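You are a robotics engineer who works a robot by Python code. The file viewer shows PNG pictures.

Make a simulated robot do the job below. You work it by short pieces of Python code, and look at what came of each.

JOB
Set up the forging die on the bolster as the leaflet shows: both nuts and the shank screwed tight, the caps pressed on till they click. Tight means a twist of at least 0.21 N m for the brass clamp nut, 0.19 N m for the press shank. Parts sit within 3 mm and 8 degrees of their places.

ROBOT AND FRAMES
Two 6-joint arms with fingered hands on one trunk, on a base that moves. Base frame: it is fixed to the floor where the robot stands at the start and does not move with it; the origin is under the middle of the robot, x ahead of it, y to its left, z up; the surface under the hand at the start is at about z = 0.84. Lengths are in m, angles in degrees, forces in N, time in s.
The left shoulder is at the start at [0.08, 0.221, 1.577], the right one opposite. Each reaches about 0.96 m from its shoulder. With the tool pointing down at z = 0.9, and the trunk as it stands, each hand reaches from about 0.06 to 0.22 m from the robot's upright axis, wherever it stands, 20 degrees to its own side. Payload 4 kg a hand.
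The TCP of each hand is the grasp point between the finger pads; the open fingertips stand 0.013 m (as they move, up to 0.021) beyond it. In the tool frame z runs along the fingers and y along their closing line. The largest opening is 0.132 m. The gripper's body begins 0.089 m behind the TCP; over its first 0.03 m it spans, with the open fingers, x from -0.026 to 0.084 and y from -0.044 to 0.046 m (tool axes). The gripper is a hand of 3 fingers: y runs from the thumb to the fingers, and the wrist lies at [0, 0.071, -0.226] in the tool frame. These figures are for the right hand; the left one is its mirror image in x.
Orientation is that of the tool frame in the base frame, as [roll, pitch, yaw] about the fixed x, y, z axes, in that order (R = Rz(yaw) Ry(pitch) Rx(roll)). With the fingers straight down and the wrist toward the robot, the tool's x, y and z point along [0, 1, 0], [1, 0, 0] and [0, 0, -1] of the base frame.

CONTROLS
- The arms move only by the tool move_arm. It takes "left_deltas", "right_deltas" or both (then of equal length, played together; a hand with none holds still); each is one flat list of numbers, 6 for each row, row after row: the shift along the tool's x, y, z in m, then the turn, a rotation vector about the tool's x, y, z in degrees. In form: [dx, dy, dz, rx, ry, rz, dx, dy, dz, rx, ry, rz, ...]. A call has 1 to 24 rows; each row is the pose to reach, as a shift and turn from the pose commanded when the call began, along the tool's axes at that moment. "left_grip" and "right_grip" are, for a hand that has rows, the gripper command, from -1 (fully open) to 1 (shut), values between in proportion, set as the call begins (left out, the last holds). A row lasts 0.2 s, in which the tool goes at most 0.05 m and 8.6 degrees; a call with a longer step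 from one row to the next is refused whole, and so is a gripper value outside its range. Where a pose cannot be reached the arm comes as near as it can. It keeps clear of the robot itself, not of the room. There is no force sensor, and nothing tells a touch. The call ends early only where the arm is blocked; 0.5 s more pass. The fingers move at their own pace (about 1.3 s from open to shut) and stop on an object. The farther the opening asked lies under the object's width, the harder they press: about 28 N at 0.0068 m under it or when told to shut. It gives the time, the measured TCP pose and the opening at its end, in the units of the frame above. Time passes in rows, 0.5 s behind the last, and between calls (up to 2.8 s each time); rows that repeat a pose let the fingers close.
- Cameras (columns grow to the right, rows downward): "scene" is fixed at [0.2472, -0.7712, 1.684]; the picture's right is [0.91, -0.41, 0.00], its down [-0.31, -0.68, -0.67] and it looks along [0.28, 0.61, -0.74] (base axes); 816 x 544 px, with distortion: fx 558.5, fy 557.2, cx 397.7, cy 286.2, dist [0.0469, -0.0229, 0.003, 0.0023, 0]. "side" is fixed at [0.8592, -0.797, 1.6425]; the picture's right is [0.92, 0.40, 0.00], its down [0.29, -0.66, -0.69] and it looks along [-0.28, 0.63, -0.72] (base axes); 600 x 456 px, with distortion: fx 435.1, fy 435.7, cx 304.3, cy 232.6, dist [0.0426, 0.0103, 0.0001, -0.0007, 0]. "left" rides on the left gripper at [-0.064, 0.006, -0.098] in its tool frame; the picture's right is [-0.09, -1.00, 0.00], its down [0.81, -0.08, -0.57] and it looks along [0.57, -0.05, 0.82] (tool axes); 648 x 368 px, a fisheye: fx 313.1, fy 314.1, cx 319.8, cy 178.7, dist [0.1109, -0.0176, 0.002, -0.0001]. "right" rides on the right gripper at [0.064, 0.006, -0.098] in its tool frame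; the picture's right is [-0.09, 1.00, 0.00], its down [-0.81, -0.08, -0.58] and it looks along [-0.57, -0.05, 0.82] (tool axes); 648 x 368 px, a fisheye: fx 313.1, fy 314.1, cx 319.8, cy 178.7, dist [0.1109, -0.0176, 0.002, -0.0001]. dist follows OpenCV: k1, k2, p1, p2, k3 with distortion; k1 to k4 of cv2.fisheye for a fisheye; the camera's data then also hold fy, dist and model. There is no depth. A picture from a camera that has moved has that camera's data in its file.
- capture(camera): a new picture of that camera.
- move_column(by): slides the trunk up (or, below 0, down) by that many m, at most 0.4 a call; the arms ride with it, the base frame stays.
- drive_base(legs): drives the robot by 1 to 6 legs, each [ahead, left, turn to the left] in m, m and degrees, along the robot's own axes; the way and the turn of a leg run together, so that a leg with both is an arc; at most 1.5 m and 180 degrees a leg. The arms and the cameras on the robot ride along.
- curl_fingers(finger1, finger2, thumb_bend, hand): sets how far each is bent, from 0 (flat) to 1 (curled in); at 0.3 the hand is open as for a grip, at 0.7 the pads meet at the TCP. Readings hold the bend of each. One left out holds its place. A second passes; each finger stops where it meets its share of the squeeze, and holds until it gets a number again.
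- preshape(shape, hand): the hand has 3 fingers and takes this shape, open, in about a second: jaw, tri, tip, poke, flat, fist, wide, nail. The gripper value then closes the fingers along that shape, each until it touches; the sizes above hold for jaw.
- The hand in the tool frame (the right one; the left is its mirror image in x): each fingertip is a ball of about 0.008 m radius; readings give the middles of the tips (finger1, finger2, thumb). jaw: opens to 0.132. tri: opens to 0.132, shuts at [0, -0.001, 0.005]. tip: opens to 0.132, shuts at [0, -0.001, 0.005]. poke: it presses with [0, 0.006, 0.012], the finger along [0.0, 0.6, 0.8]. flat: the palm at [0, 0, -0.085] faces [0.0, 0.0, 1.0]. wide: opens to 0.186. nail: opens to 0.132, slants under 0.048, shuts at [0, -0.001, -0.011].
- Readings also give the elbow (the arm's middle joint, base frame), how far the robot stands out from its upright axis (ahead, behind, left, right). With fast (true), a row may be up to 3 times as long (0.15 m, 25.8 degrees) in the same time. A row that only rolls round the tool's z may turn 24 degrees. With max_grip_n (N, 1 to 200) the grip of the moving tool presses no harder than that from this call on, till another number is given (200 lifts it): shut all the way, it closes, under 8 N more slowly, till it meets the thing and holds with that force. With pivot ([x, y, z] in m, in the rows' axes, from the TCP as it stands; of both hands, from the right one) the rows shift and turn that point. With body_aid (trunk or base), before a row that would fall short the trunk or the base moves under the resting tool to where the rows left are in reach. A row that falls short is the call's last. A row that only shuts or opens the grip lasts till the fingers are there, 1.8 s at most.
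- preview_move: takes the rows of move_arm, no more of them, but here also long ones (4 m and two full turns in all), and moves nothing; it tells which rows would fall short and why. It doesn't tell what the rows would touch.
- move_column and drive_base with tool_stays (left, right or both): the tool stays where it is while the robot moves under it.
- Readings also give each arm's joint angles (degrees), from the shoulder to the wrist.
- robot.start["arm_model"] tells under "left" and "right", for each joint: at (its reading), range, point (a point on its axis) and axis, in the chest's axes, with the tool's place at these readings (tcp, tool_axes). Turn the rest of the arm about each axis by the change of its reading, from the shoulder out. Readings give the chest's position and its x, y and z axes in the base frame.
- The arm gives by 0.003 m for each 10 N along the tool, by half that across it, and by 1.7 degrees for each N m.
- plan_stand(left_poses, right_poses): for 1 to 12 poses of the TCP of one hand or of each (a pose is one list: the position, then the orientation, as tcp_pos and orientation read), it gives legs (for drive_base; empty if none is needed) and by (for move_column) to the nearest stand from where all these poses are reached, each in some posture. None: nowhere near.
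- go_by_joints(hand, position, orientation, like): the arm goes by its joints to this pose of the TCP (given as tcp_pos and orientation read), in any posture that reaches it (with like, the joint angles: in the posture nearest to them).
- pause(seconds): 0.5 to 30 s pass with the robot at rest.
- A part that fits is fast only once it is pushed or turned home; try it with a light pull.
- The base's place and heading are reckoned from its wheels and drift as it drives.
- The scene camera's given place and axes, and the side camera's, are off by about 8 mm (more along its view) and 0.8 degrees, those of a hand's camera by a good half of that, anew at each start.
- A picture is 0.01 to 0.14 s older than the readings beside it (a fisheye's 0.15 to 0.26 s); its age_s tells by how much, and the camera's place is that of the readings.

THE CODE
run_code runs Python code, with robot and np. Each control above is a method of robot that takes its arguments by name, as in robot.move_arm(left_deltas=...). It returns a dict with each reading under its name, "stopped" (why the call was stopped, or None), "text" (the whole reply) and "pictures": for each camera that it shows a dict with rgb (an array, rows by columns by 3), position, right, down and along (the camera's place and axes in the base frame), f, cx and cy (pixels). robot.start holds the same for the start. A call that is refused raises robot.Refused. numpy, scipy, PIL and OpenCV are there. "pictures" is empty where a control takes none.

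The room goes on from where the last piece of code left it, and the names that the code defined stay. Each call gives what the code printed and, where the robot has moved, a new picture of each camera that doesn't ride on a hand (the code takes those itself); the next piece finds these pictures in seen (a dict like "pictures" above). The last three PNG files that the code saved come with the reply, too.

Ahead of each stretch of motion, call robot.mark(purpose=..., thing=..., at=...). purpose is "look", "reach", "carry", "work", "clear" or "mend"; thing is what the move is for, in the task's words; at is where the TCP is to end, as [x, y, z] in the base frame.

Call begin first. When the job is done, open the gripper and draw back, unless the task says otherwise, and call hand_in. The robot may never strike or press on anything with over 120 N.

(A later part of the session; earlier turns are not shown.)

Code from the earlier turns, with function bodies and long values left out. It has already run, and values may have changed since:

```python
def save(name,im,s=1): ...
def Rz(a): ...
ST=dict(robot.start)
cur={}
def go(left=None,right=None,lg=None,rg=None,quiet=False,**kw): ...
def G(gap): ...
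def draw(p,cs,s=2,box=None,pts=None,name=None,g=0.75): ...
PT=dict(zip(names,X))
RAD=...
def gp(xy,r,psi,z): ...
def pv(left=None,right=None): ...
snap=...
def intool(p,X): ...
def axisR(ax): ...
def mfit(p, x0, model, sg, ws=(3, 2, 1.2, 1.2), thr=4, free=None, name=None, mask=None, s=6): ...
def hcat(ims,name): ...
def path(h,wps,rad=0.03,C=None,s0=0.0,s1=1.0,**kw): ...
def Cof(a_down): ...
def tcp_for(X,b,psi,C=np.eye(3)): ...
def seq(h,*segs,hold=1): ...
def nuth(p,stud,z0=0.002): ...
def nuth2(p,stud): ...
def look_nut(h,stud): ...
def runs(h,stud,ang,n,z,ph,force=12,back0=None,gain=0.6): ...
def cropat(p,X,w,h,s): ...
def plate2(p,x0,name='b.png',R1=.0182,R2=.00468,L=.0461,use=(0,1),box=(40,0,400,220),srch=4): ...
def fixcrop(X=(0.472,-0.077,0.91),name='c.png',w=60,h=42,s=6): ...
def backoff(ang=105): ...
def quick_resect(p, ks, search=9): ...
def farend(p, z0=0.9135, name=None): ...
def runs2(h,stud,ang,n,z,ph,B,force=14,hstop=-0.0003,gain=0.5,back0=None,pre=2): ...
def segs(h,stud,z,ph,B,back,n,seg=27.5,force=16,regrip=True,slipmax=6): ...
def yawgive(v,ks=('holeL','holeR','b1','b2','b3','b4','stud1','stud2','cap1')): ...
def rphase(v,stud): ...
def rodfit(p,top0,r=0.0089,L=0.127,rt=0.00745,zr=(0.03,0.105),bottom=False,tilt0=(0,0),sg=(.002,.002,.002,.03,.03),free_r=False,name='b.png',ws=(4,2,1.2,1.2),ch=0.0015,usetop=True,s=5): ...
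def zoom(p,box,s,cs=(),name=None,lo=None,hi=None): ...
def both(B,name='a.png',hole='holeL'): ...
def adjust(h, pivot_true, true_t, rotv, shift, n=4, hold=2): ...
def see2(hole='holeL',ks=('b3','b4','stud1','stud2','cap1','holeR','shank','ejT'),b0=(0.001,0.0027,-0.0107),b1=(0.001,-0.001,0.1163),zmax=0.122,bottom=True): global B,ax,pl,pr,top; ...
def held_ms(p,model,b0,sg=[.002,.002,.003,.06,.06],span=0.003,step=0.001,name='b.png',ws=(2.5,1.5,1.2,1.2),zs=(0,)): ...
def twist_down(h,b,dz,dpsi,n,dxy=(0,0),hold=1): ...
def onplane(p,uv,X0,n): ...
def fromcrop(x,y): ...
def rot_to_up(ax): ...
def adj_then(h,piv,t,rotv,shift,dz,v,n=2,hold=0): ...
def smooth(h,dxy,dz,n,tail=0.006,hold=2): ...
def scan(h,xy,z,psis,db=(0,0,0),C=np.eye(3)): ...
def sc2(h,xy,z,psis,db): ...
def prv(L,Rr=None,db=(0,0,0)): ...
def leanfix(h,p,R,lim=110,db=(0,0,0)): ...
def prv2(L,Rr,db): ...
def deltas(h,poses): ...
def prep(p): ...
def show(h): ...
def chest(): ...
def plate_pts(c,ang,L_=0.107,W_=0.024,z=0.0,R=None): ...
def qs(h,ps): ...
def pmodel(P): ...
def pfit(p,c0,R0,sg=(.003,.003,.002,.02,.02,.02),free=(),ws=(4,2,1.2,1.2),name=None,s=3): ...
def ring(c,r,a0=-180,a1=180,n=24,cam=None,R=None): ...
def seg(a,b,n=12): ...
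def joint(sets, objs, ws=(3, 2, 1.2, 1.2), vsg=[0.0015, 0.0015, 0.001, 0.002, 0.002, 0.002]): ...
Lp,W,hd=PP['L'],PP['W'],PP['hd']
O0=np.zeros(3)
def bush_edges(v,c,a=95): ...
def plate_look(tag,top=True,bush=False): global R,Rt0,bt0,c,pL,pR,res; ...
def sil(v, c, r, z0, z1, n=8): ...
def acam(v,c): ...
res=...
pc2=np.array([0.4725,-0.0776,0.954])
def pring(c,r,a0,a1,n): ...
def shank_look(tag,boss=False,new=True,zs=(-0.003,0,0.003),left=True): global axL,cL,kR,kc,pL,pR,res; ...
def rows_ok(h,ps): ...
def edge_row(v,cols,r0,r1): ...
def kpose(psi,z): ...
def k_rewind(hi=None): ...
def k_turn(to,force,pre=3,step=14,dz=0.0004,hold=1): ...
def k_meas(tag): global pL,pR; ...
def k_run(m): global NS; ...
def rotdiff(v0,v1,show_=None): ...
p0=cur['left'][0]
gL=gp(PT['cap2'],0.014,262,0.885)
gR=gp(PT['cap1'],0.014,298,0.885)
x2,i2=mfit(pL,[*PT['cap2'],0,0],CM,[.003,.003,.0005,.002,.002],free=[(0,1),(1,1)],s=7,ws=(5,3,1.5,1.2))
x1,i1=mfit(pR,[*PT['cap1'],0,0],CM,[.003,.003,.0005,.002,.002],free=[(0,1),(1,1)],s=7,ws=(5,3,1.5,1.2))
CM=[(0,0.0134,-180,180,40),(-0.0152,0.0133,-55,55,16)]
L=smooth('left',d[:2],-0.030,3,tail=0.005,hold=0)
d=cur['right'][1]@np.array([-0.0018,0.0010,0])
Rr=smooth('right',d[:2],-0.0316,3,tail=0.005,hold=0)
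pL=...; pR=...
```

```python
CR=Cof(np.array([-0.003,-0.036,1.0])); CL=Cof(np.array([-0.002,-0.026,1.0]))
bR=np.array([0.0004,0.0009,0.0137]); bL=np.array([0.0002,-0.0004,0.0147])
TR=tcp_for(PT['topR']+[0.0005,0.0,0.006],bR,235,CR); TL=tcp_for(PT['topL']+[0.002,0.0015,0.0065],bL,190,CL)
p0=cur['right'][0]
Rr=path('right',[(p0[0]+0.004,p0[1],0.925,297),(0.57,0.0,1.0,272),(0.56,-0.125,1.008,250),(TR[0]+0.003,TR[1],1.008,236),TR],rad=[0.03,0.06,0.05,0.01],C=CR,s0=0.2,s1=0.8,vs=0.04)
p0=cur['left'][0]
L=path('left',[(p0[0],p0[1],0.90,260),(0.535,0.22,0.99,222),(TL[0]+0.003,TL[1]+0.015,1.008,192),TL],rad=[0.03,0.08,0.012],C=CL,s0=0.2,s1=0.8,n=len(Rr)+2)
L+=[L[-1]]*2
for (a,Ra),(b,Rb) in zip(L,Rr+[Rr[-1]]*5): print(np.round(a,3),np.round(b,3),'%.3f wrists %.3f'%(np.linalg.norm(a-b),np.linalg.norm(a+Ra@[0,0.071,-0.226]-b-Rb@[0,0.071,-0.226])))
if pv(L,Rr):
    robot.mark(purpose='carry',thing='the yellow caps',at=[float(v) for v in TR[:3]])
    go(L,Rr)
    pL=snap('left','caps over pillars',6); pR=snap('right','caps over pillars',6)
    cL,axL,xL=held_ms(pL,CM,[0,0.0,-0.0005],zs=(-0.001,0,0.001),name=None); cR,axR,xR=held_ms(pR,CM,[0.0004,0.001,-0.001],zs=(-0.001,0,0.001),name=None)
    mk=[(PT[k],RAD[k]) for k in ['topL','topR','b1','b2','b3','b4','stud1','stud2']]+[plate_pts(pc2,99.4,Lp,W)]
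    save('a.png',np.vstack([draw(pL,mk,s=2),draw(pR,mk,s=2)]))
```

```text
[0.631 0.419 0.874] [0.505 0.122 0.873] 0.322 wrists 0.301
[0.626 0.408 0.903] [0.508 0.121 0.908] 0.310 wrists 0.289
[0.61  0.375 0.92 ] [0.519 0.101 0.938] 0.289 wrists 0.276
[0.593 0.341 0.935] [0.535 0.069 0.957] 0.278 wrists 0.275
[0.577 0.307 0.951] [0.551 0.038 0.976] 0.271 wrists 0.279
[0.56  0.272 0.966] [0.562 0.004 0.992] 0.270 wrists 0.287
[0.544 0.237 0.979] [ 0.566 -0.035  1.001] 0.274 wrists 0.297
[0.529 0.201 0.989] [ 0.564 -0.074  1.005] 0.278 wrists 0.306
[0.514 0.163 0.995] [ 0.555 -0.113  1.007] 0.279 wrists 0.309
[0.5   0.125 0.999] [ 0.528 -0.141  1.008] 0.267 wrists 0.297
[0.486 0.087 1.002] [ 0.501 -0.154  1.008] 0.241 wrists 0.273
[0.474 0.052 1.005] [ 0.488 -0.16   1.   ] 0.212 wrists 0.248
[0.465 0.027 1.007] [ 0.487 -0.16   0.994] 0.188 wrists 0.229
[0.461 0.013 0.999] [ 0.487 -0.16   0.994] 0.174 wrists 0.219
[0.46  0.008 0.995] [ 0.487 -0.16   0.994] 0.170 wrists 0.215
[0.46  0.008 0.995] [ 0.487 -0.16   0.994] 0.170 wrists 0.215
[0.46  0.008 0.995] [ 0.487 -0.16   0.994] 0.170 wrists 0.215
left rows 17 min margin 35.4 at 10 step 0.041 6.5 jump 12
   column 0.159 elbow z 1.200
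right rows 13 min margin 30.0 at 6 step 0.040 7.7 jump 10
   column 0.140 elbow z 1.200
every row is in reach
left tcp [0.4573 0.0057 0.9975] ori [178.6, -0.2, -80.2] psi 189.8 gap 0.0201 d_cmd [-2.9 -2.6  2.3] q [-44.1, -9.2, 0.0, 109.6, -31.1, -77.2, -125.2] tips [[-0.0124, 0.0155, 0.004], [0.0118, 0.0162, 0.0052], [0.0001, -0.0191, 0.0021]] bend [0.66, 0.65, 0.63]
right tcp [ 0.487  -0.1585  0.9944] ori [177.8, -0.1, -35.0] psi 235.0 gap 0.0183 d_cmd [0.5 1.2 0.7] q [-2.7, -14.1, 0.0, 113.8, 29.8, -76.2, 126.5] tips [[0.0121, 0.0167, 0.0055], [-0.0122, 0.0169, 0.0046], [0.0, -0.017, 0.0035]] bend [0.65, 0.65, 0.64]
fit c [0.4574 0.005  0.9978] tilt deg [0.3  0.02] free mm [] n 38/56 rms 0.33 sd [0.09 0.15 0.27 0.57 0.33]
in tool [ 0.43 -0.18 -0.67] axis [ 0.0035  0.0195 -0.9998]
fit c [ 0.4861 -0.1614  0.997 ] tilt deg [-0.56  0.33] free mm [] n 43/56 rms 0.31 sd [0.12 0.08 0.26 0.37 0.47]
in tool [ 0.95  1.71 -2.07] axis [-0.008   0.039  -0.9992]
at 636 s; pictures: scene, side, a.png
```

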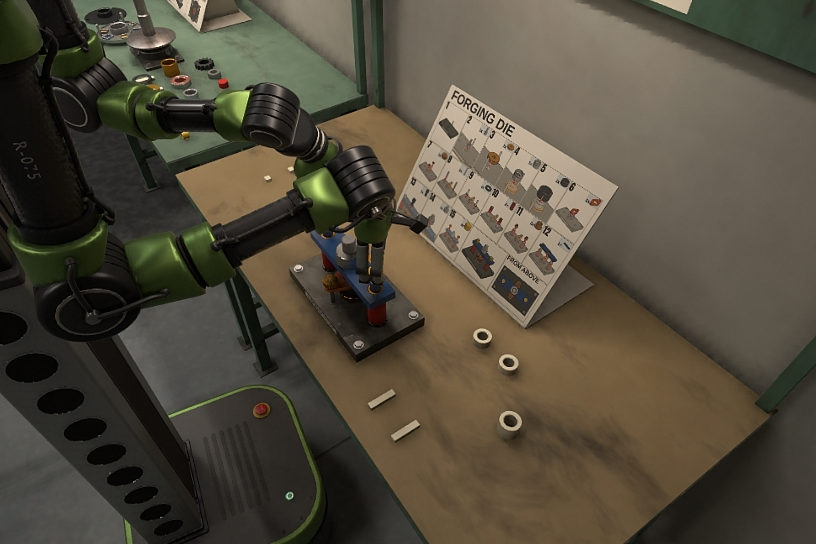

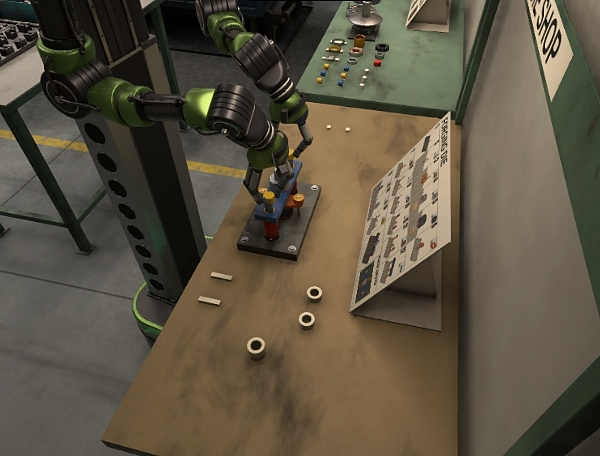

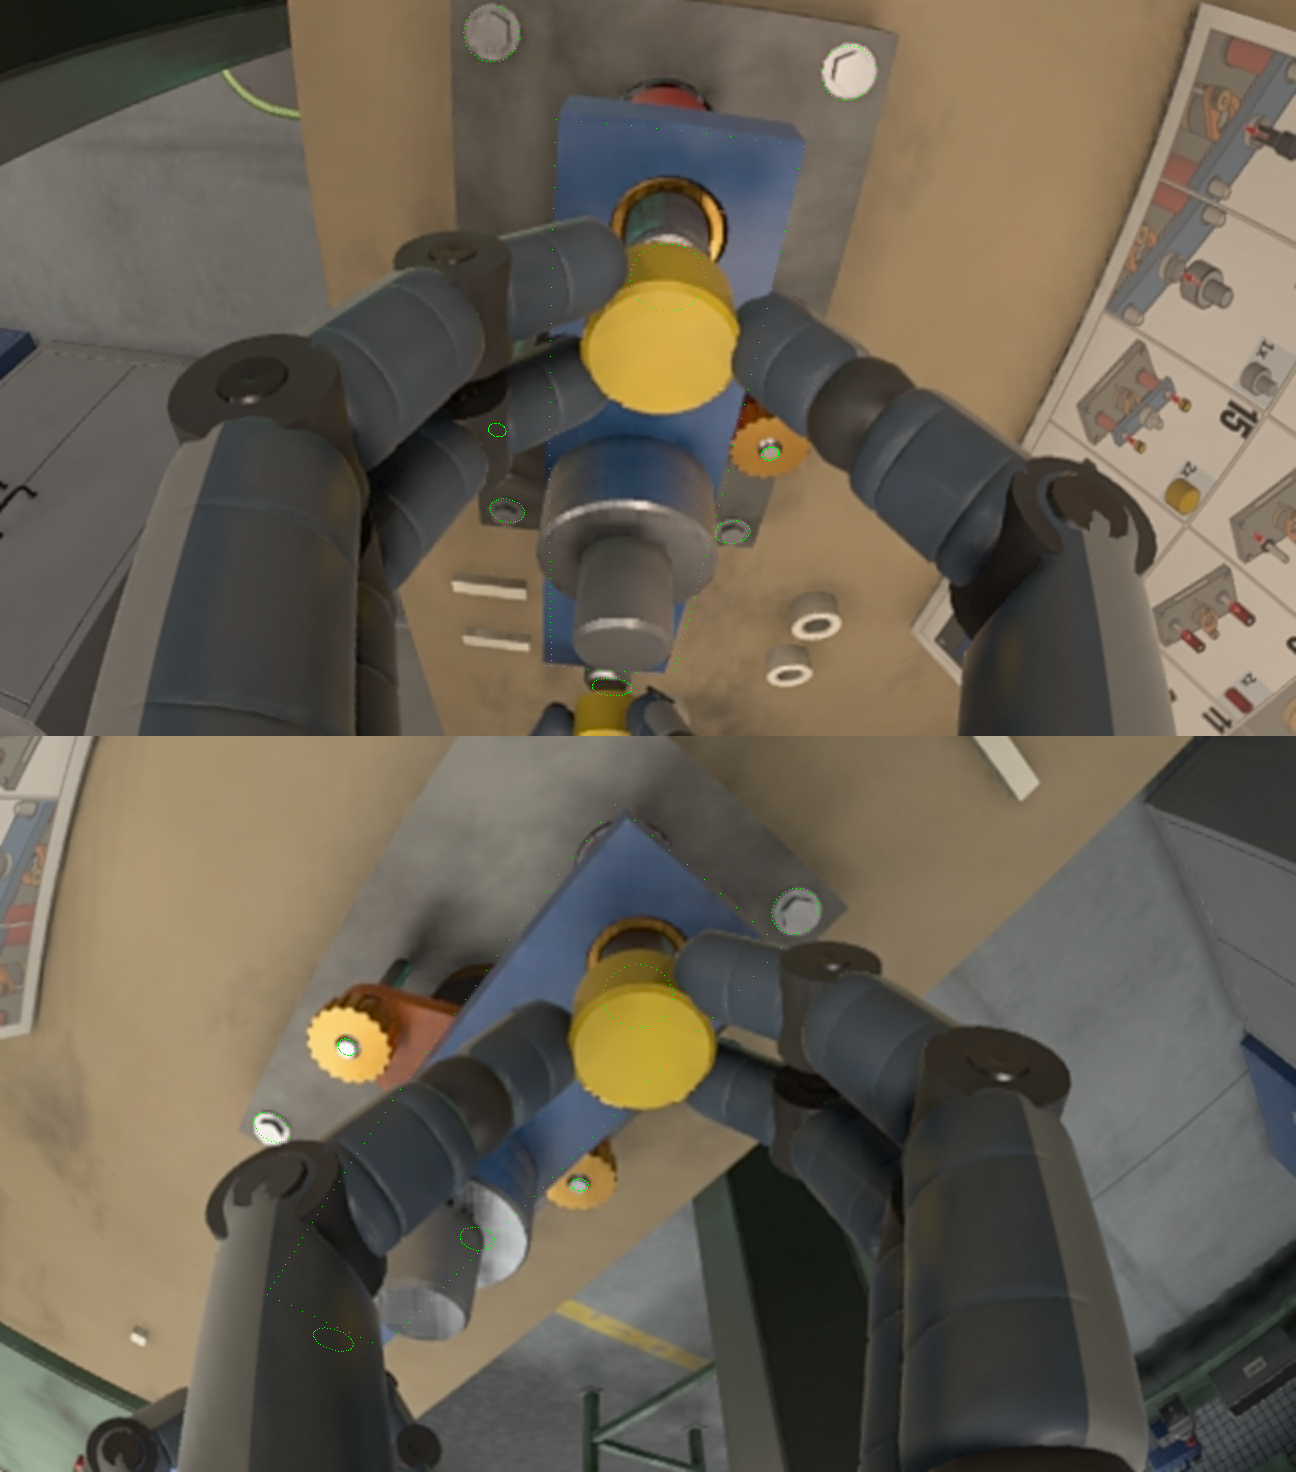

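```python
quick_resect(pL,['b1','b2','b3','b4','stud2']); quick_resect(pR,['b1','b4','stud1','stud2'])
def cap_sets(v,c,nm):
    a=acam(v,c); return [(v,nm,ring(O0,0.0134,n=40)),(v,nm,ring([0,0,-0.0152],0.0133,a-55,a+55,16))]
def caps_look(plate0,PA0,pil=True,far=True):
    global res,cL,cR,axL,axR
    cL,axL,xL=held_ms(pL,CM,[0,0.0,-0.0015],zs=(-0.003,-0.001,0.001),name=None); cR,axR,xR=held_ms(pR,CM,[0.0004,0.001,-0.002],zs=(-0.003,-0.001,0.001),name=None)
    bl0=plate0-Rz(PA0)[:,0]*hd; br0=plate0+Rz(PA0)[:,0]*hd; aL=acam(pL,bl0); aR=acam(pR,br0)
    sets=cap_sets(pL,cL,'capL')+cap_sets(pR,cR,'capR')
    sets+=[(pL,None,ring(PT[k],RAD[k],n=16)) for k in ('b3','b4','stud2','b1','b2')]+[(pR,None,ring(PT[k],RAD[k],n=16)) for k in ('b1','b4','stud1','stud2')]
    sets+=[(pL,'plate',seg([-Lp,-W+.003,0],[-Lp,W-.003,0])),(pL,'plate',seg([-0.106,W,0],[-0.065,W,0])),(pL,'plate',seg([-0.106,-W,0],[-0.075,-W,0])),(pL,'plate',seg([0.06,-W,0],[0.106,-W,0],6)),
           (pR,'plate',seg([Lp,-0.01,0],[Lp,W-.003,0])),(pR,'plate',seg([0.05,W,0],[0.106,W,0])),(pR,'plate',seg([0.02,-W,0],[0.055,-W,0],8))]
    sets+=[(pL,'bL',ring(O0,0.01264,aL-100,aL+100,24)),(pR,'bR',ring(O0,0.01264,aR-70,aR+60,20))]
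    objs=dict(plate=(plate0,Rz(PA0),[.002,.002,.0003,.002,.002,.02]),capL=(cL,axisR(axL),[.001,.001,.001,.02,.02,1e-4]),capR=(cR,axisR(axR),[.001,.001,.001,.02,.02,1e-4]),
              bL=(bl0,np.eye(3),[.002,.002,.0003,.003,.003,1e-4]),bR=(br0,np.eye(3),[.002,.002,.0003,.003,.003,1e-4]))
    if pil:
        tl0=bl0+[0,0,0.02]; tr0=br0+[0,0,0.02]
        sets+=[(pL,'pL',e) for e in sil(pL,tl0,0.00895,-0.016,-0.004)]+[(pL,'pL',ring([0,0,-0.0015],0.00895,aL-50,aL+50,12)),(pL,'pR',ring(O0,0.00745,n=16))]+[(pR,'pR',e) for e in sil(pR,tr0,0.00895,-0.02,-0.015,3)]
        objs.update(pL=(tl0,np.eye(3),[.001,.001,.0002,.005,.005,1e-4]),pR=(tr0,np.eye(3),[.001,.001,.0002,.005,.005,1e-4]))
    res,pic=joint(sets,objs,ws=(4,2.5,1.5,1.2))
    for k,v in (('capL',pL),('capR',pR)): c,R=res[k]; print(k,'bottom',np.round(c-0.0152*R[:,2],4),'in tool',np.round(intool(v,c)*1000,2))
    c,R=res['plate']; print('holes',np.round(c-hd*R[:,0],4),np.round(c+hd*R[:,0],4),'nominal',PT['holeL'],PT['holeR'])
    hcat([pic(pL,(265,40,410,215),5),pic(pR,(255,30,400,195),5),pic(pL,(265,300,365,368),5)],'a.png')
caps_look(np.array([0.4718,-0.0772,0.954]),-81.4)
```

```text
view 256 ['b1', 'b3', 'b4', 'stud2'] res px 0.41 d [-0.13 -1.13 -0.27  0.2  -0.01  0.08] true-cmd [-3.2  -4.1   1.69]
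view 257 ['b1', 'b4', 'stud1', 'stud2'] res px 0.81 d [-0.   -0.13 -1.24  0.07 -0.01 -0.04] true-cmd [-0.25  0.07 -0.08]
fit c [0.4573 0.0039 0.9976] tilt deg [ 0.3 -0.2] free mm [] n 38/56 rms 0.33 sd [0.09 0.15 0.27 0.58 0.34]
in tool [ 0.41 -0.17 -0.71] axis [ 0.0038  0.0193 -0.9998]
fit c [ 0.4861 -0.1615  0.9957] tilt deg [-0.58  0.24] free mm [] n 43/56 rms 0.30 sd [0.12 0.08 0.26 0.37 0.47]
in tool [ 0.95  1.71 -2.07] axis [-0.008   0.0395 -0.9992]
left d [ 0.   -1.23  0.01  0.29  0.03  0.14] true-cmd [-3.07 -4.19  1.97]
right d [-0.29 -0.55 -1.35  0.24 -0.11 -0.11] true-cmd [-0.53 -0.35 -0.18]
res ['0.12', '0.28', '0.15', '0.09', '0.15', '0.20', '0.05', '0.11', '0.53', '0.31', '0.20', '0.47', '0.28', '0.19', '0.12', '0.13', '0.32', '0.06', '1.76', '0.15', '0.46', '0.11', '0.38', '0.47', '0.33', '0.35', '-', '0.43']
plate [ 0.4712 -0.0773  0.9541] axis -81.42 z [0.0005 0.0013 1.    ] sd [0.15 0.14 0.22]
capL [0.4574 0.0037 0.9977] axis 0.00 z [ 0.0034 -0.002   1.    ] sd [0.21 0.21 0.29]
capR [ 0.4859 -0.1619  0.9957] axis 0.00 z [-0.0114  0.002   0.9999] sd [0.26 0.19 0.34]
bL [0.4578 0.0072 0.9539] axis -0.00 z [0.0002 0.0002 1.    ] sd [0.18 0.21 0.33]
bR [ 0.4837 -0.1621  0.954 ] axis 0.00 z [-0.0001  0.      1.    ] sd [0.21 0.17 0.3 ]
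pL [0.4588 0.0056 0.974 ] axis 0.00 z [ 0.0003 -0.      1.    ] sd [0.19 0.22 0.2 ]
pR [ 0.4834 -0.1603  0.974 ] axis -0.00 z [-0.0004 -0.001   1.    ] sd [0.31 0.29 0.17]
capL bottom [0.4573 0.0037 0.9825] in tool [ 0.47 -0.1  -0.56]
capR bottom [ 0.486  -0.162   0.9805] in tool [ 0.98  1.7  -2.14]
holes [0.4585 0.0066 0.954 ] [ 0.4838 -0.1613  0.9542] nominal [0.4579 0.007  0.8664] [ 0.4857 -0.1605  0.8663]
at 636 s; pictures: a.png
```

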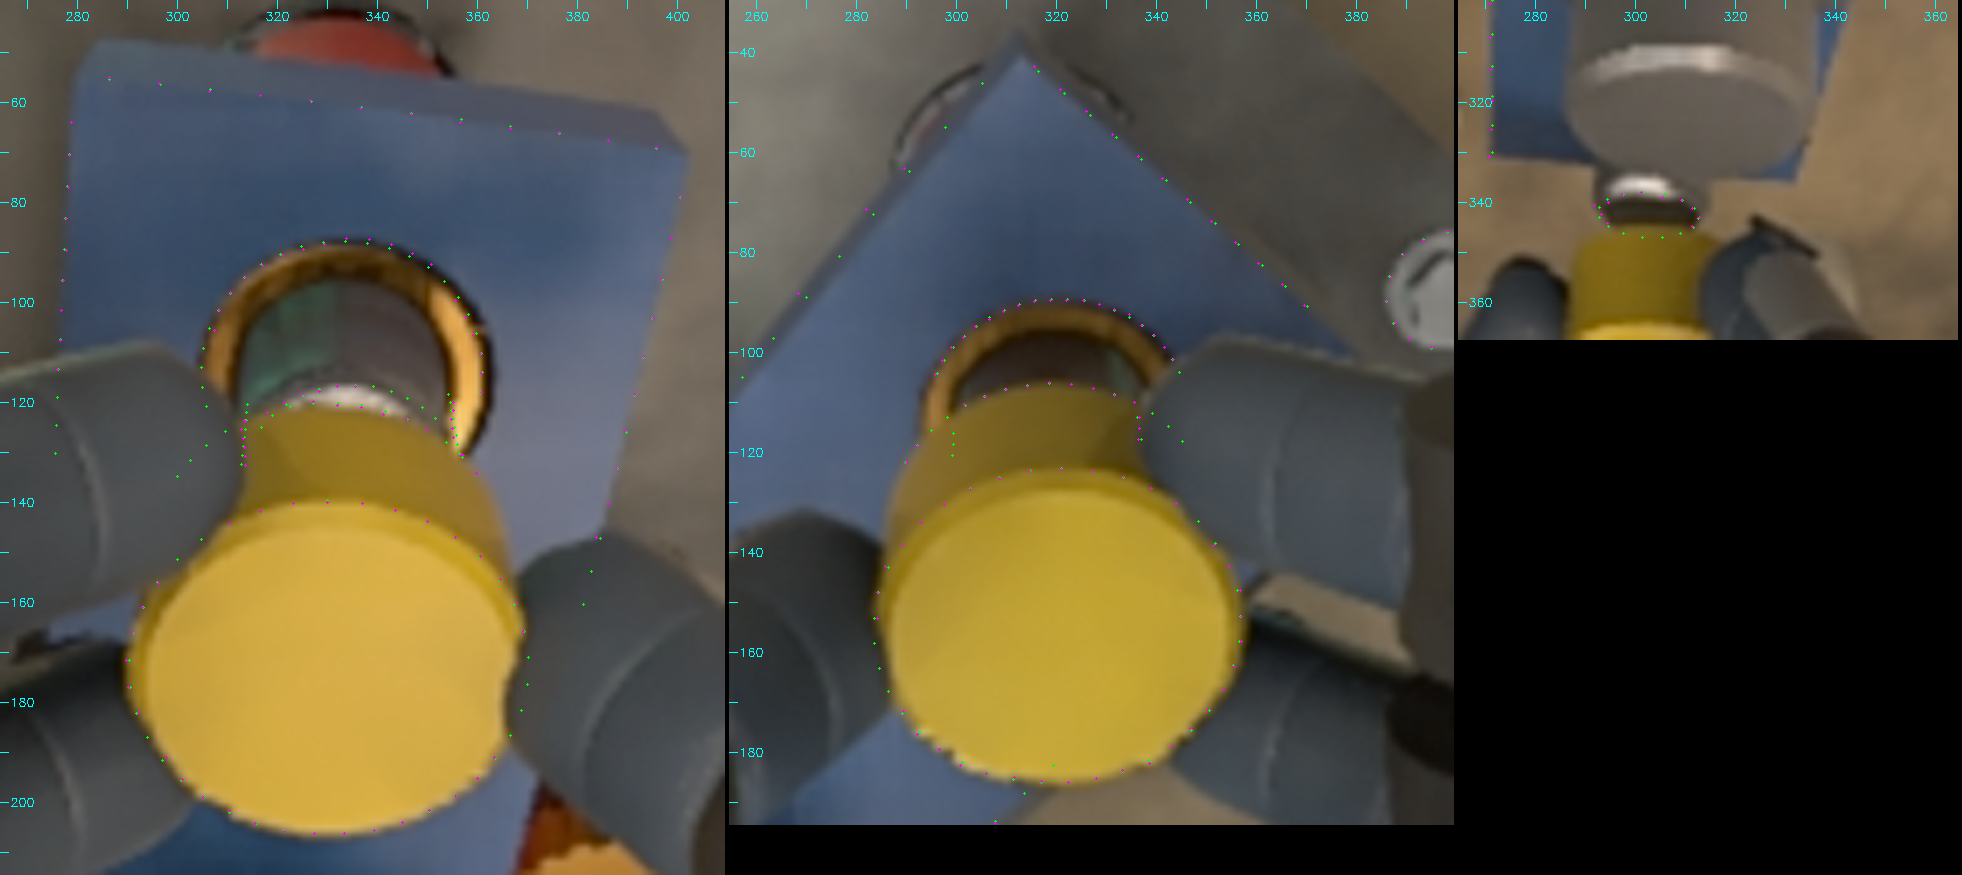

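```python
def two_step(h,dxy,d1,d2):
    return seq(h,([dxy[0],dxy[1],-d1],0.003),([0,0,-d2],0.003),hold=2)
L=two_step('left',[0.0013,0.0023],0.0045,0.0095); Rr=two_step('right',[-0.0019,0.0006],0.003,0.009)
if pv(L,Rr):
    go(L,Rr)
    pL=snap('left','caps set',6); pR=snap('right','caps set',6)
    quick_resect(pL,['b1','b2','b3','b4','stud2']); quick_resect(pR,['b1','b4','stud1','stud2'])
    caps_look(np.array([0.4712,-0.0773,0.954]),-81.4,pil=False)
```

```text
left rows 9 min margin 38.9 at 0 step 0.003 0.0 jump 1
   column 0.170 elbow z 1.200
right rows 8 min margin 34.2 at 0 step 0.003 0.0 jump 0
   column 0.139 elbow z 1.203
every row is in reach
left tcp [0.4579 0.0093 0.9843] ori [178.6, -0.2, -80.2] psi 189.8 gap 0.0201 d_cmd [-3.6 -1.3  3.1] q [-43.5, -9.4, 0.0, 107.5, -31.2, -74.9, -124.5] tips [[-0.0124, 0.0155, 0.004], [0.0118, 0.0162, 0.0052], [0.0001, -0.0191, 0.0021]] bend [0.66, 0.65, 0.63]
right tcp [ 0.4842 -0.1588  0.984 ] ori [177.8, -0.1, -35.0] psi 235.0 gap 0.0183 d_cmd [-0.4  0.3  2.3] q [-2.9, -14.5, 0.0, 112.1, 30.0, -74.3, 125.5] tips [[0.0121, 0.0167, 0.0055], [-0.0116, 0.0159, 0.0049], [0.0, -0.017, 0.0035]] bend [0.65, 0.65, 0.64]
view 258 ['b2', 'b3', 'b4', 'stud2'] res px 0.56 d [ 0.16 -0.63 -0.98  0.02 -0.02  0.08] true-cmd [-2.99 -2.3   1.96]
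view 259 ['b1', 'stud1', 'stud2'] res px 0.62 d [-0.11  1.16 -2.1   0.14  0.01  0.03] true-cmd [-0.77  1.05  0.  ]
fit c [0.4587 0.0081 0.9841] tilt deg [0.69 0.77] free mm [] n 39/56 rms 0.24 sd [0.07 0.12 0.22 0.52 0.28]
in tool [ 0.24 -0.05 -0.92] axis [-0.0075  0.0108 -0.9999]
fit c [ 0.4838 -0.16    0.984 ] tilt deg [-0.54  0.19] free mm [] n 44/56 rms 0.30 sd [0.11 0.09 0.26 0.4  0.49]
in tool [ 1.04  1.73 -2.26] axis [-0.0075  0.0396 -0.9992]
left d [ 0.41 -1.27 -0.89  0.37  0.05  0.1 ] true-cmd [-2.73 -2.93  2.06]
right d [-0.56  0.97 -2.41  0.26 -0.15 -0.06] true-cmd [-1.22  0.86 -0.3 ]
res ['0.15', '0.15', '0.13', '0.16', '0.23', '0.37', '0.23', '0.31', '0.62', '0.25', '0.20', '0.50', '0.30', '0.08', '0.29', '0.18', '0.85', '0.16', '0.41', '0.43', '0.20', '0.15']
plate [ 0.4718 -0.0772  0.9548] axis -81.14 z [0.0002 0.0078 1.    ] sd [0.16 0.16 0.34]
capL [0.4589 0.0074 0.9842] axis -0.00 z [0.0112 0.0042 0.9999] sd [0.21 0.2  0.29]
capR [ 0.4833 -0.1602  0.9837] axis 0.00 z [-0.0123  0.0012  0.9999] sd [0.25 0.18 0.33]
bL [0.4592 0.0073 0.954 ] axis -0.00 z [0.0001 0.     1.    ] sd [0.2 0.2 0.3]
bR [ 0.4838 -0.162   0.954 ] axis -0.00 z [-0. -0.  1.] sd [0.22 0.18 0.3 ]
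capL bottom [0.4587 0.0073 0.969 ] in tool [ 0.29 -0.03 -0.9 ]
capR bottom [ 0.4835 -0.1602  0.9685] in tool [ 1.05  1.71 -2.3 ]
holes [0.4587 0.0066 0.9542] [ 0.4849 -0.1611  0.9555] nominal [0.4579 0.007  0.8664] [ 0.4857 -0.1605  0.8663]
at 638 s; pictures: scene, side, a.png
```

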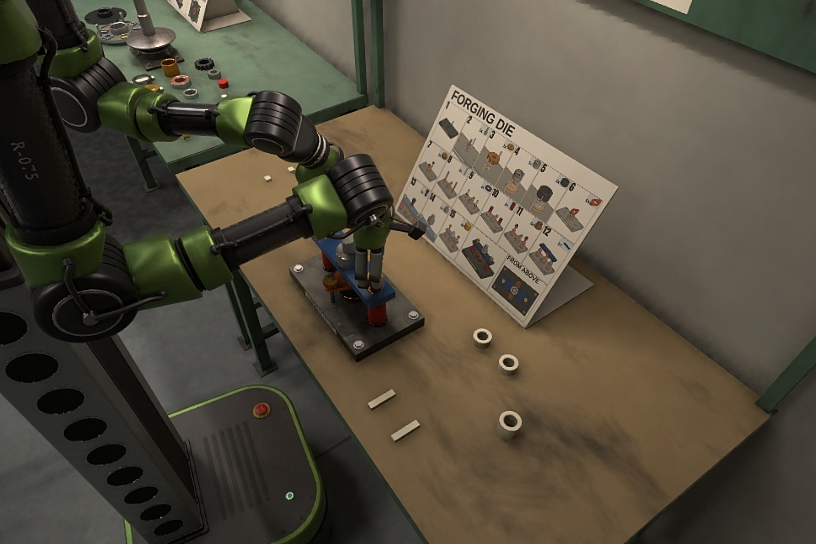

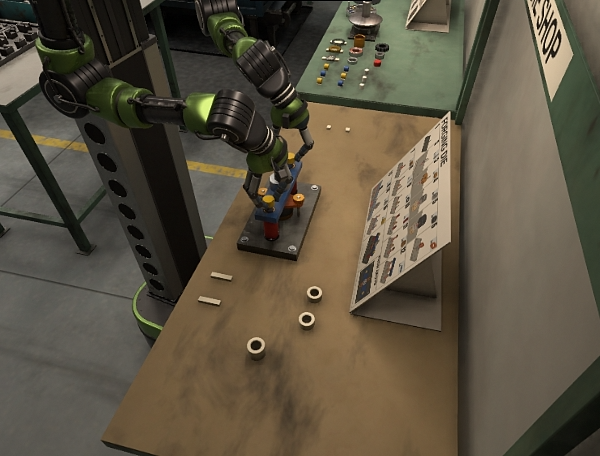

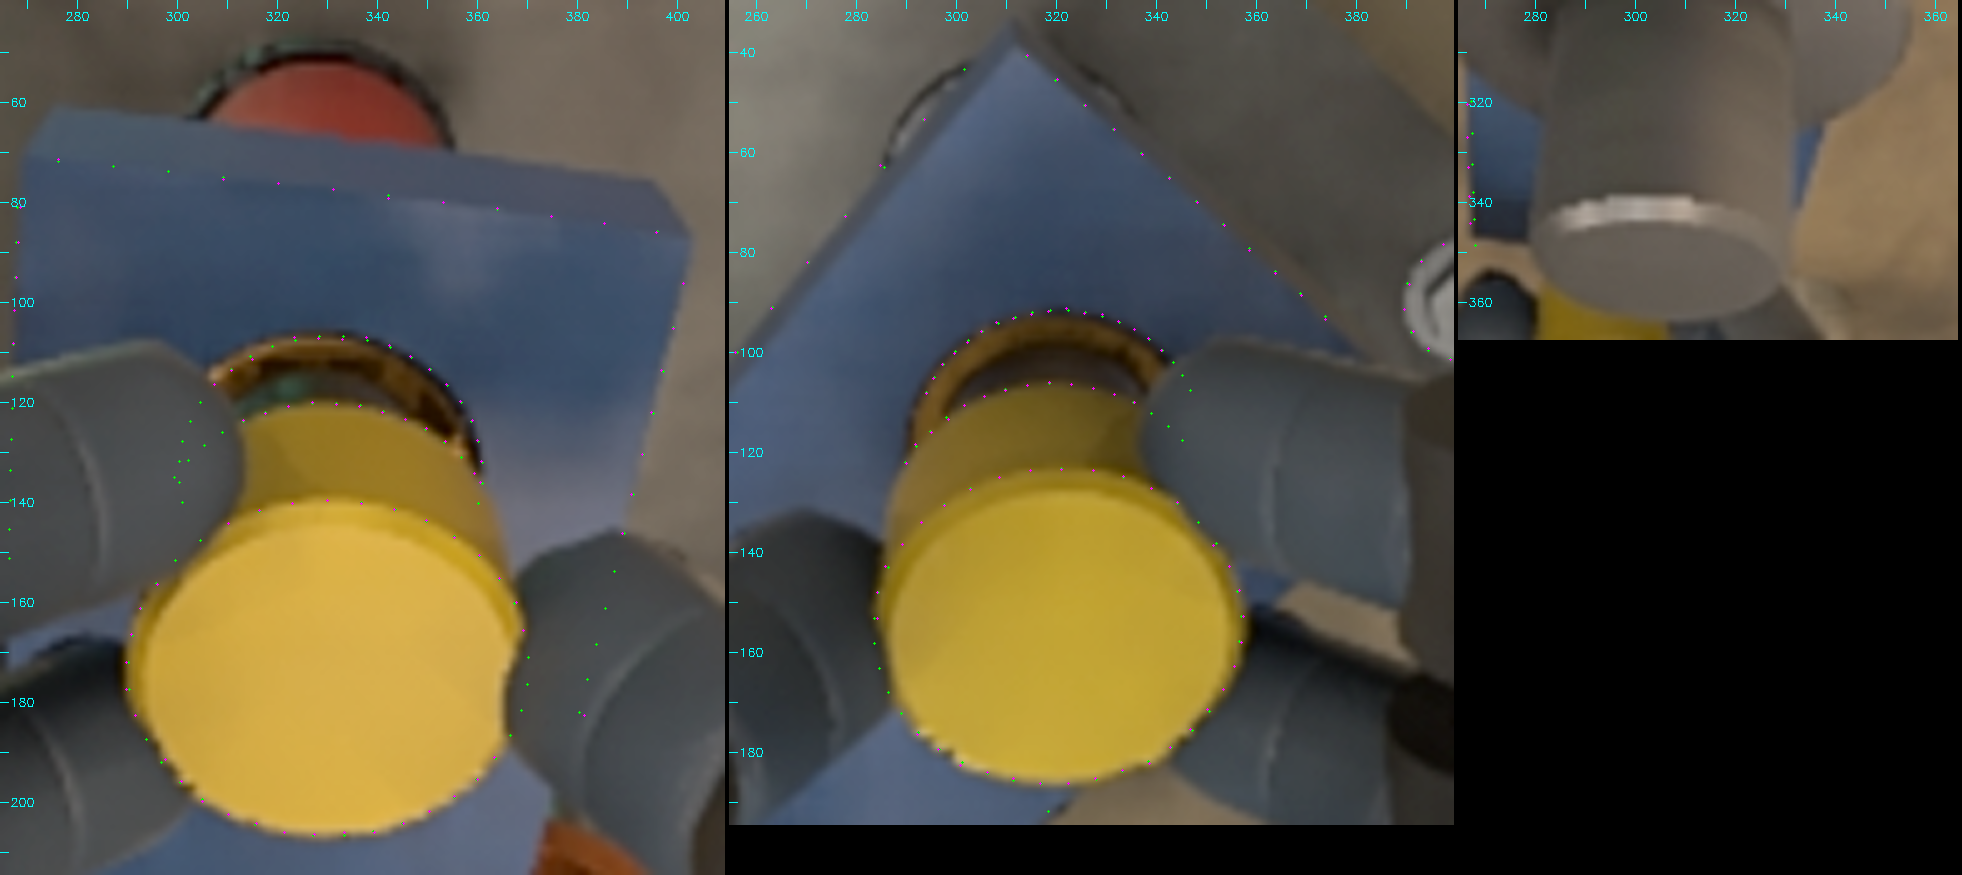

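```python
def press(h,dxy,dz,n): 
    p,R=cur[h]; ps=[(p+np.r_[np.array(dxy)*min(1,2*(i+1)/n),-dz*(i+1)/n],R) for i in range(n)]; return ps+[ps[-1]]*2
L=[cur['left']]+press('left',[-0.0006,-0.0003],0.009,5); Rr=[cur['right']]+press('right',[0.0024,-0.0001],0.0085,5)
robot.mark(purpose='work',thing='the yellow caps',at=[0.4857,-0.1605,0.975])
go(L,Rr,max_grip_n=25)
def caps_state(tag):
    global pL,pR
    pL=snap('left',tag,6); pR=snap('right',tag,6)
    quick_resect(pL,['b1','b2','b3','b4','stud2']); quick_resect(pR,['b1','b4','stud1','stud2'])
    caps_look(np.array([0.4716,-0.0772,0.954]),-80.9,pil=False); print(ST['clock'])
caps_state('press1')
```

```text
left tcp [0.4566 0.0079 0.9771] ori [178.6, -0.3, -80.2] psi 189.8 gap 0.0197 d_cmd [-4.3 -2.4  4.9] q [-43.5, -9.4, 0.0, 106.2, -31.3, -73.9, -123.7] tips [[-0.0115, 0.0136, 0.0053], [0.0118, 0.0162, 0.0052], [0.0003, -0.0168, 0.002]] bend [0.67, 0.65, 0.63]
right tcp [ 0.4856 -0.1591  0.9749] ori [177.8, -0.2, -35.0] psi 235.0 gap 0.0189 d_cmd [-1.4  0.1  1.7] q [-2.7, -14.2, 0.0, 110.5, 30.3, -73.2, 124.7] tips [[0.0117, 0.0158, 0.0046], [-0.0116, 0.0159, 0.0049], [0.0004, -0.0165, 0.0027]] bend [0.65, 0.65, 0.64]
view 260 ['b3', 'b4', 'stud2'] res px 0.36 d [ 0.8   0.67 -0.52  0.02  0.07 -0.02] true-cmd [-2.83 -2.1   3.61]
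view 261 ['b1', 'stud1', 'stud2'] res px 0.59 d [ 0.83  0.23 -0.73  0.14  0.02 -0.01] true-cmd [-1.22  0.42  1.23]
fit c [0.4572 0.0074 0.9776] tilt deg [-1.43  0.33] free mm [] n 40/56 rms 0.29 sd [0.08 0.13 0.23 0.58 0.26]
in tool [ 0.64  1.04 -1.76] axis [-0.0054  0.0495 -0.9988]
fit c [ 0.4856 -0.1611  0.9778] tilt deg [ 0.29 -1.3 ] free mm [] n 42/56 rms 0.32 sd [0.11 0.1  0.25 0.39 0.54]
in tool [ 1.22  2.15 -3.37] axis [ 0.0187  0.0516 -0.9985]
left d [ 1.52 -0.45 -0.22  0.66  0.37  0.11] true-cmd [-2.12 -3.22  3.92]
right d [ 0.28 -0.37 -0.86  0.43 -0.18 -0.25] true-cmd [-1.77 -0.17  1.1 ]
res ['0.25', '0.17', '0.23', '0.15', '0.27', '0.33', '0.27', '0.19', '0.37', '0.30', '0.50', '0.28', '0.26', '0.19', '0.12', '0.15', '0.53', '0.29', '0.36', '0.30', '0.25', '0.25']
plate [ 0.4724 -0.0777  0.9554] axis -81.01 z [-0.0006  0.0115  0.9999] sd [0.18 0.16 0.28]
capL [0.458  0.0063 0.9778] axis 0.00 z [-0.0262 -0.0036  0.9997] sd [0.25 0.2  0.29]
capR [ 0.4851 -0.1617  0.9777] axis -0.00 z [ 0.0025 -0.0271  0.9996] sd [0.24 0.2  0.32]
bL [0.4594 0.0071 0.9541] axis -0.00 z [-0.0002 -0.0002  1.    ] sd [0.24 0.21 0.31]
bR [ 0.4842 -0.1621  0.954 ] axis 0.00 z [0. 0. 1.] sd [0.23 0.22 0.3 ]
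capL bottom [0.4584 0.0063 0.9626] in tool [ 0.65  1.04 -1.61]
capR bottom [ 0.485  -0.1613  0.9625] in tool [ 1.22  2.14 -3.36]
holes [0.4591 0.0062 0.9544] [ 0.4857 -0.1615  0.9564] nominal [0.4579 0.007  0.8664] [ 0.4857 -0.1605  0.8663]
639.2
at 639 s; pictures: scene, side, a.png
```

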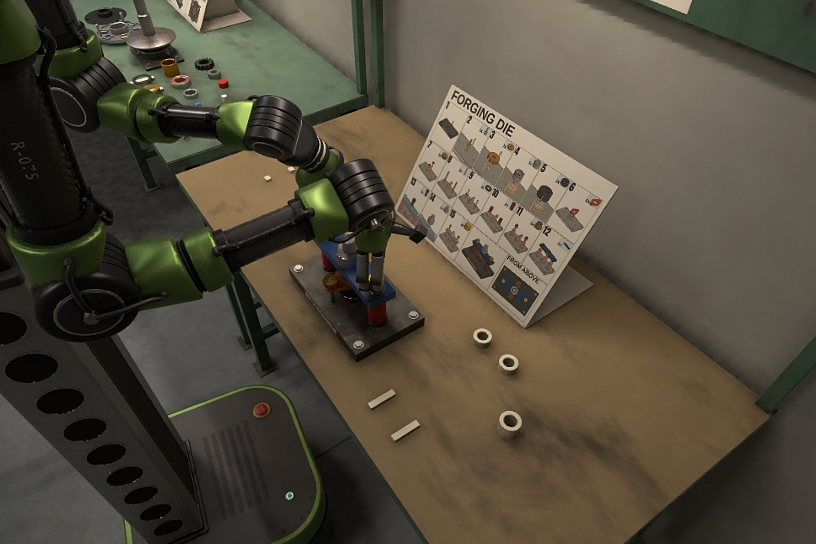

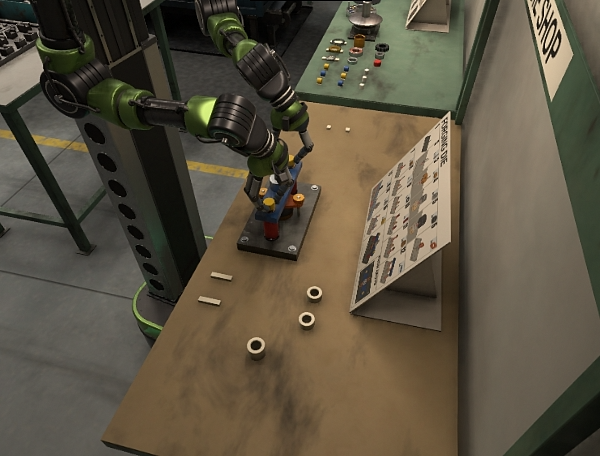

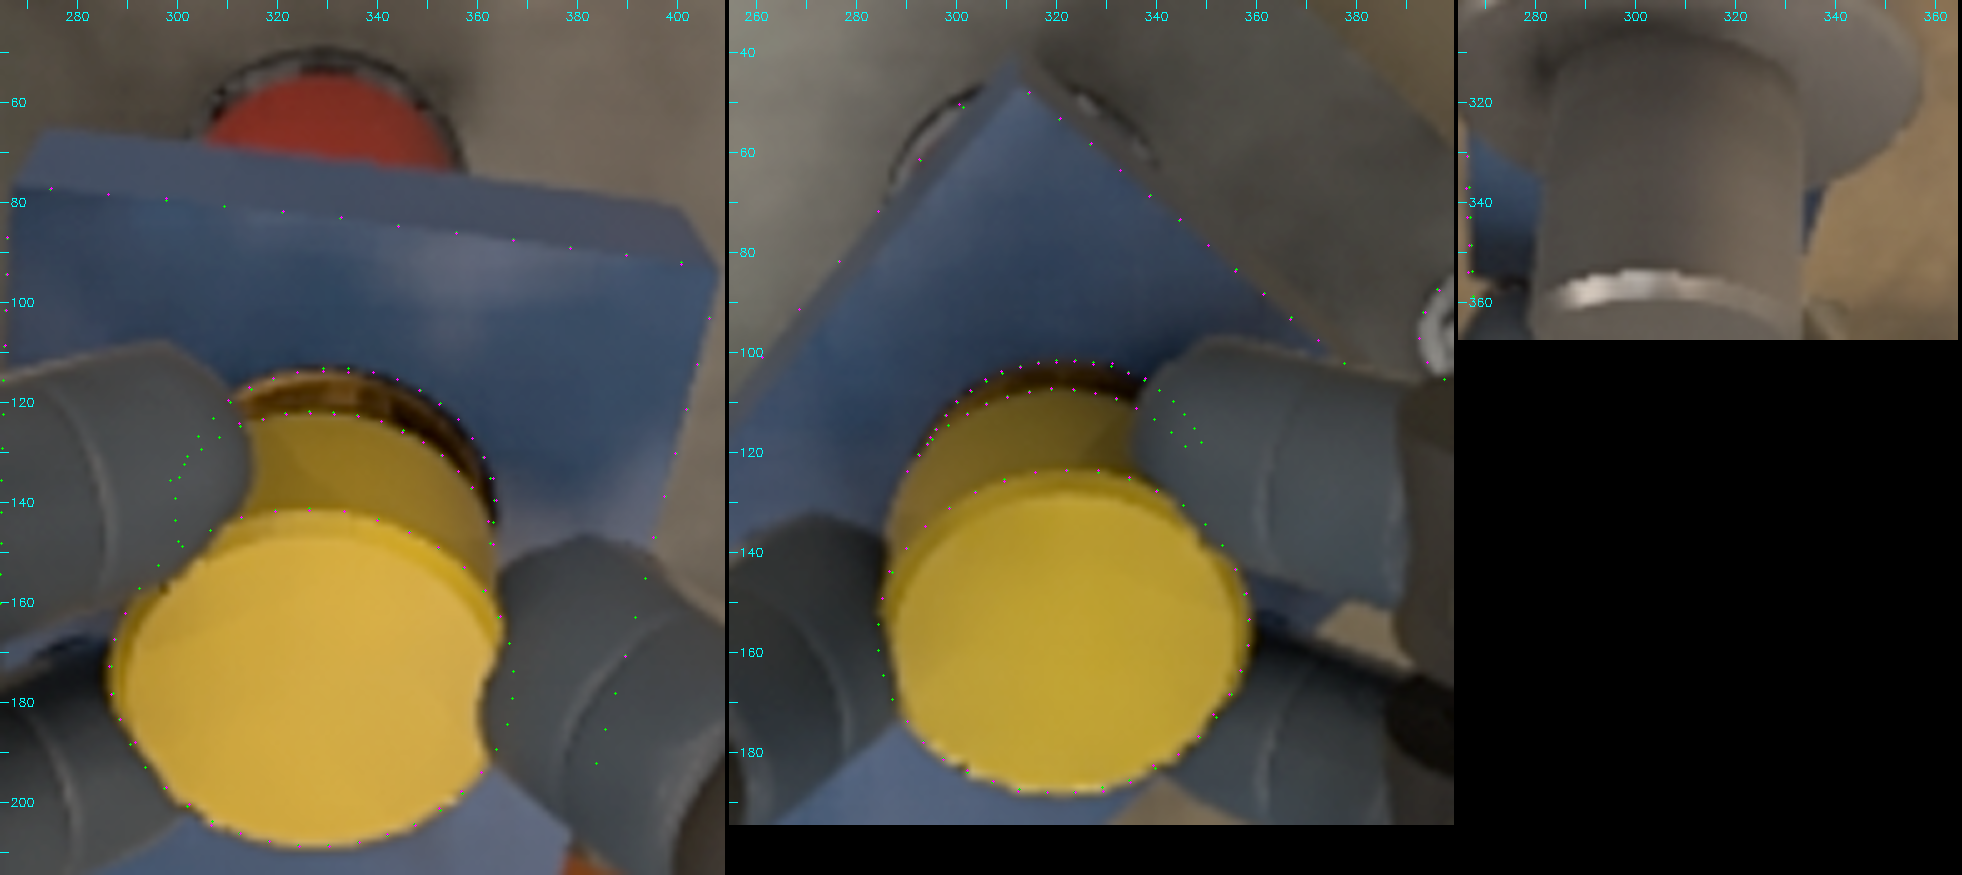

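```python
L=press('left',[-0.0003,0],0.006,4); Rr=press('right',[0.0006,0.0004],0.006,4)
go(L,Rr,max_grip_n=28)
caps_state('press2')
```

```text
left tcp [0.4565 0.0076 0.9756] ori [178.8, -0.5, -80.1] psi 189.9 gap 0.0201 d_cmd [-4.1 -2.7  9.4] q [-43.5, -9.4, 0.0, 105.9, -31.4, -73.3, -123.5] tips [[-0.0123, 0.0139, 0.004], [0.0118, 0.0162, 0.0052], [0.0003, -0.0168, 0.002]] bend [0.67, 0.66, 0.63]
right tcp [ 0.4857 -0.1587  0.9738] ori [177.9, -0.4, -35.1] psi 234.9 gap 0.0192 d_cmd [-1.9  0.1  6.6] q [-2.8, -14.0, 0.0, 110.0, 30.3, -72.8, 124.5] tips [[0.0113, 0.0155, 0.0039], [-0.0116, 0.0159, 0.0049], [0.0004, -0.0165, 0.0027]] bend [0.65, 0.66, 0.64]
view 262 ['b1', 'b3', 'b4'] res px 0.42 d [ 1.04 -0.23 -0.91  0.33 -0.04 -0.  ] true-cmd [-2.84 -3.05  8.18]
view 263 ['b1', 'stud1', 'stud2'] res px 0.72 d [ 0.3   1.16 -1.33  0.15  0.01  0.04] true-cmd [-2.04  0.69  5.42]
fit c [0.4572 0.0065 0.9776] tilt deg [-0.51 -0.52] free mm [] n 40/56 rms 0.29 sd [0.07 0.13 0.23 0.54 0.27]
in tool [ 0.65  0.82 -3.18] axis [ 0.0098  0.0302 -0.9995]
fit c [ 0.4854 -0.1605  0.9771] tilt deg [ 0.33 -0.37] free mm [] n 41/56 rms 0.33 sd [0.11 0.11 0.27 0.35 0.55]
in tool [ 1.19  2.25 -4.41] axis [ 0.0136  0.0368 -0.9992]
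left d [ 1.51 -0.97 -0.42  0.8   0.19  0.01] true-cmd [-2.36 -3.8   8.67]
right d [-0.62  0.07 -1.37  0.66 -0.41 -0.42] true-cmd [-2.96 -0.4   5.38]
res ['0.15', '0.06', '0.26', '0.11', '0.22', '0.23', '0.20', '0.36', '0.37', '0.26', '0.67', '0.20', '0.13', '0.27', '0.21', '0.04', '0.10', '0.33', '0.54', '0.34', '0.10', '0.20']
plate [ 0.4722 -0.078   0.955 ] axis -81.00 z [-0.0008  0.0129  0.9999] sd [0.18 0.15 0.29]
capL [0.4577 0.0057 0.9779] axis -0.00 z [-0.0106 -0.0126  0.9999] sd [0.23 0.19 0.28]
capR [ 0.4844 -0.1616  0.977 ] axis -0.00 z [-0.     -0.012   0.9999] sd [0.24 0.2  0.32]
bL [0.4593 0.0067 0.954 ] axis -0.00 z [0.     0.0001 1.    ] sd [0.23 0.21 0.3 ]
bR [ 0.484  -0.1626  0.954 ] axis 0.00 z [-0.0001  0.      1.    ] sd [0.24 0.23 0.3 ]
capL bottom [0.4579 0.0059 0.9627] in tool [ 0.71  0.78 -2.99]
capR bottom [ 0.4844 -0.1614  0.9618] in tool [ 1.18  2.23 -4.39]
holes [0.4589 0.0058 0.9539] [ 0.4854 -0.1619  0.956 ] nominal [0.4579 0.007  0.8664] [ 0.4857 -0.1605  0.8663]
640.5
at 641 s; pictures: scene, side, a.png
```

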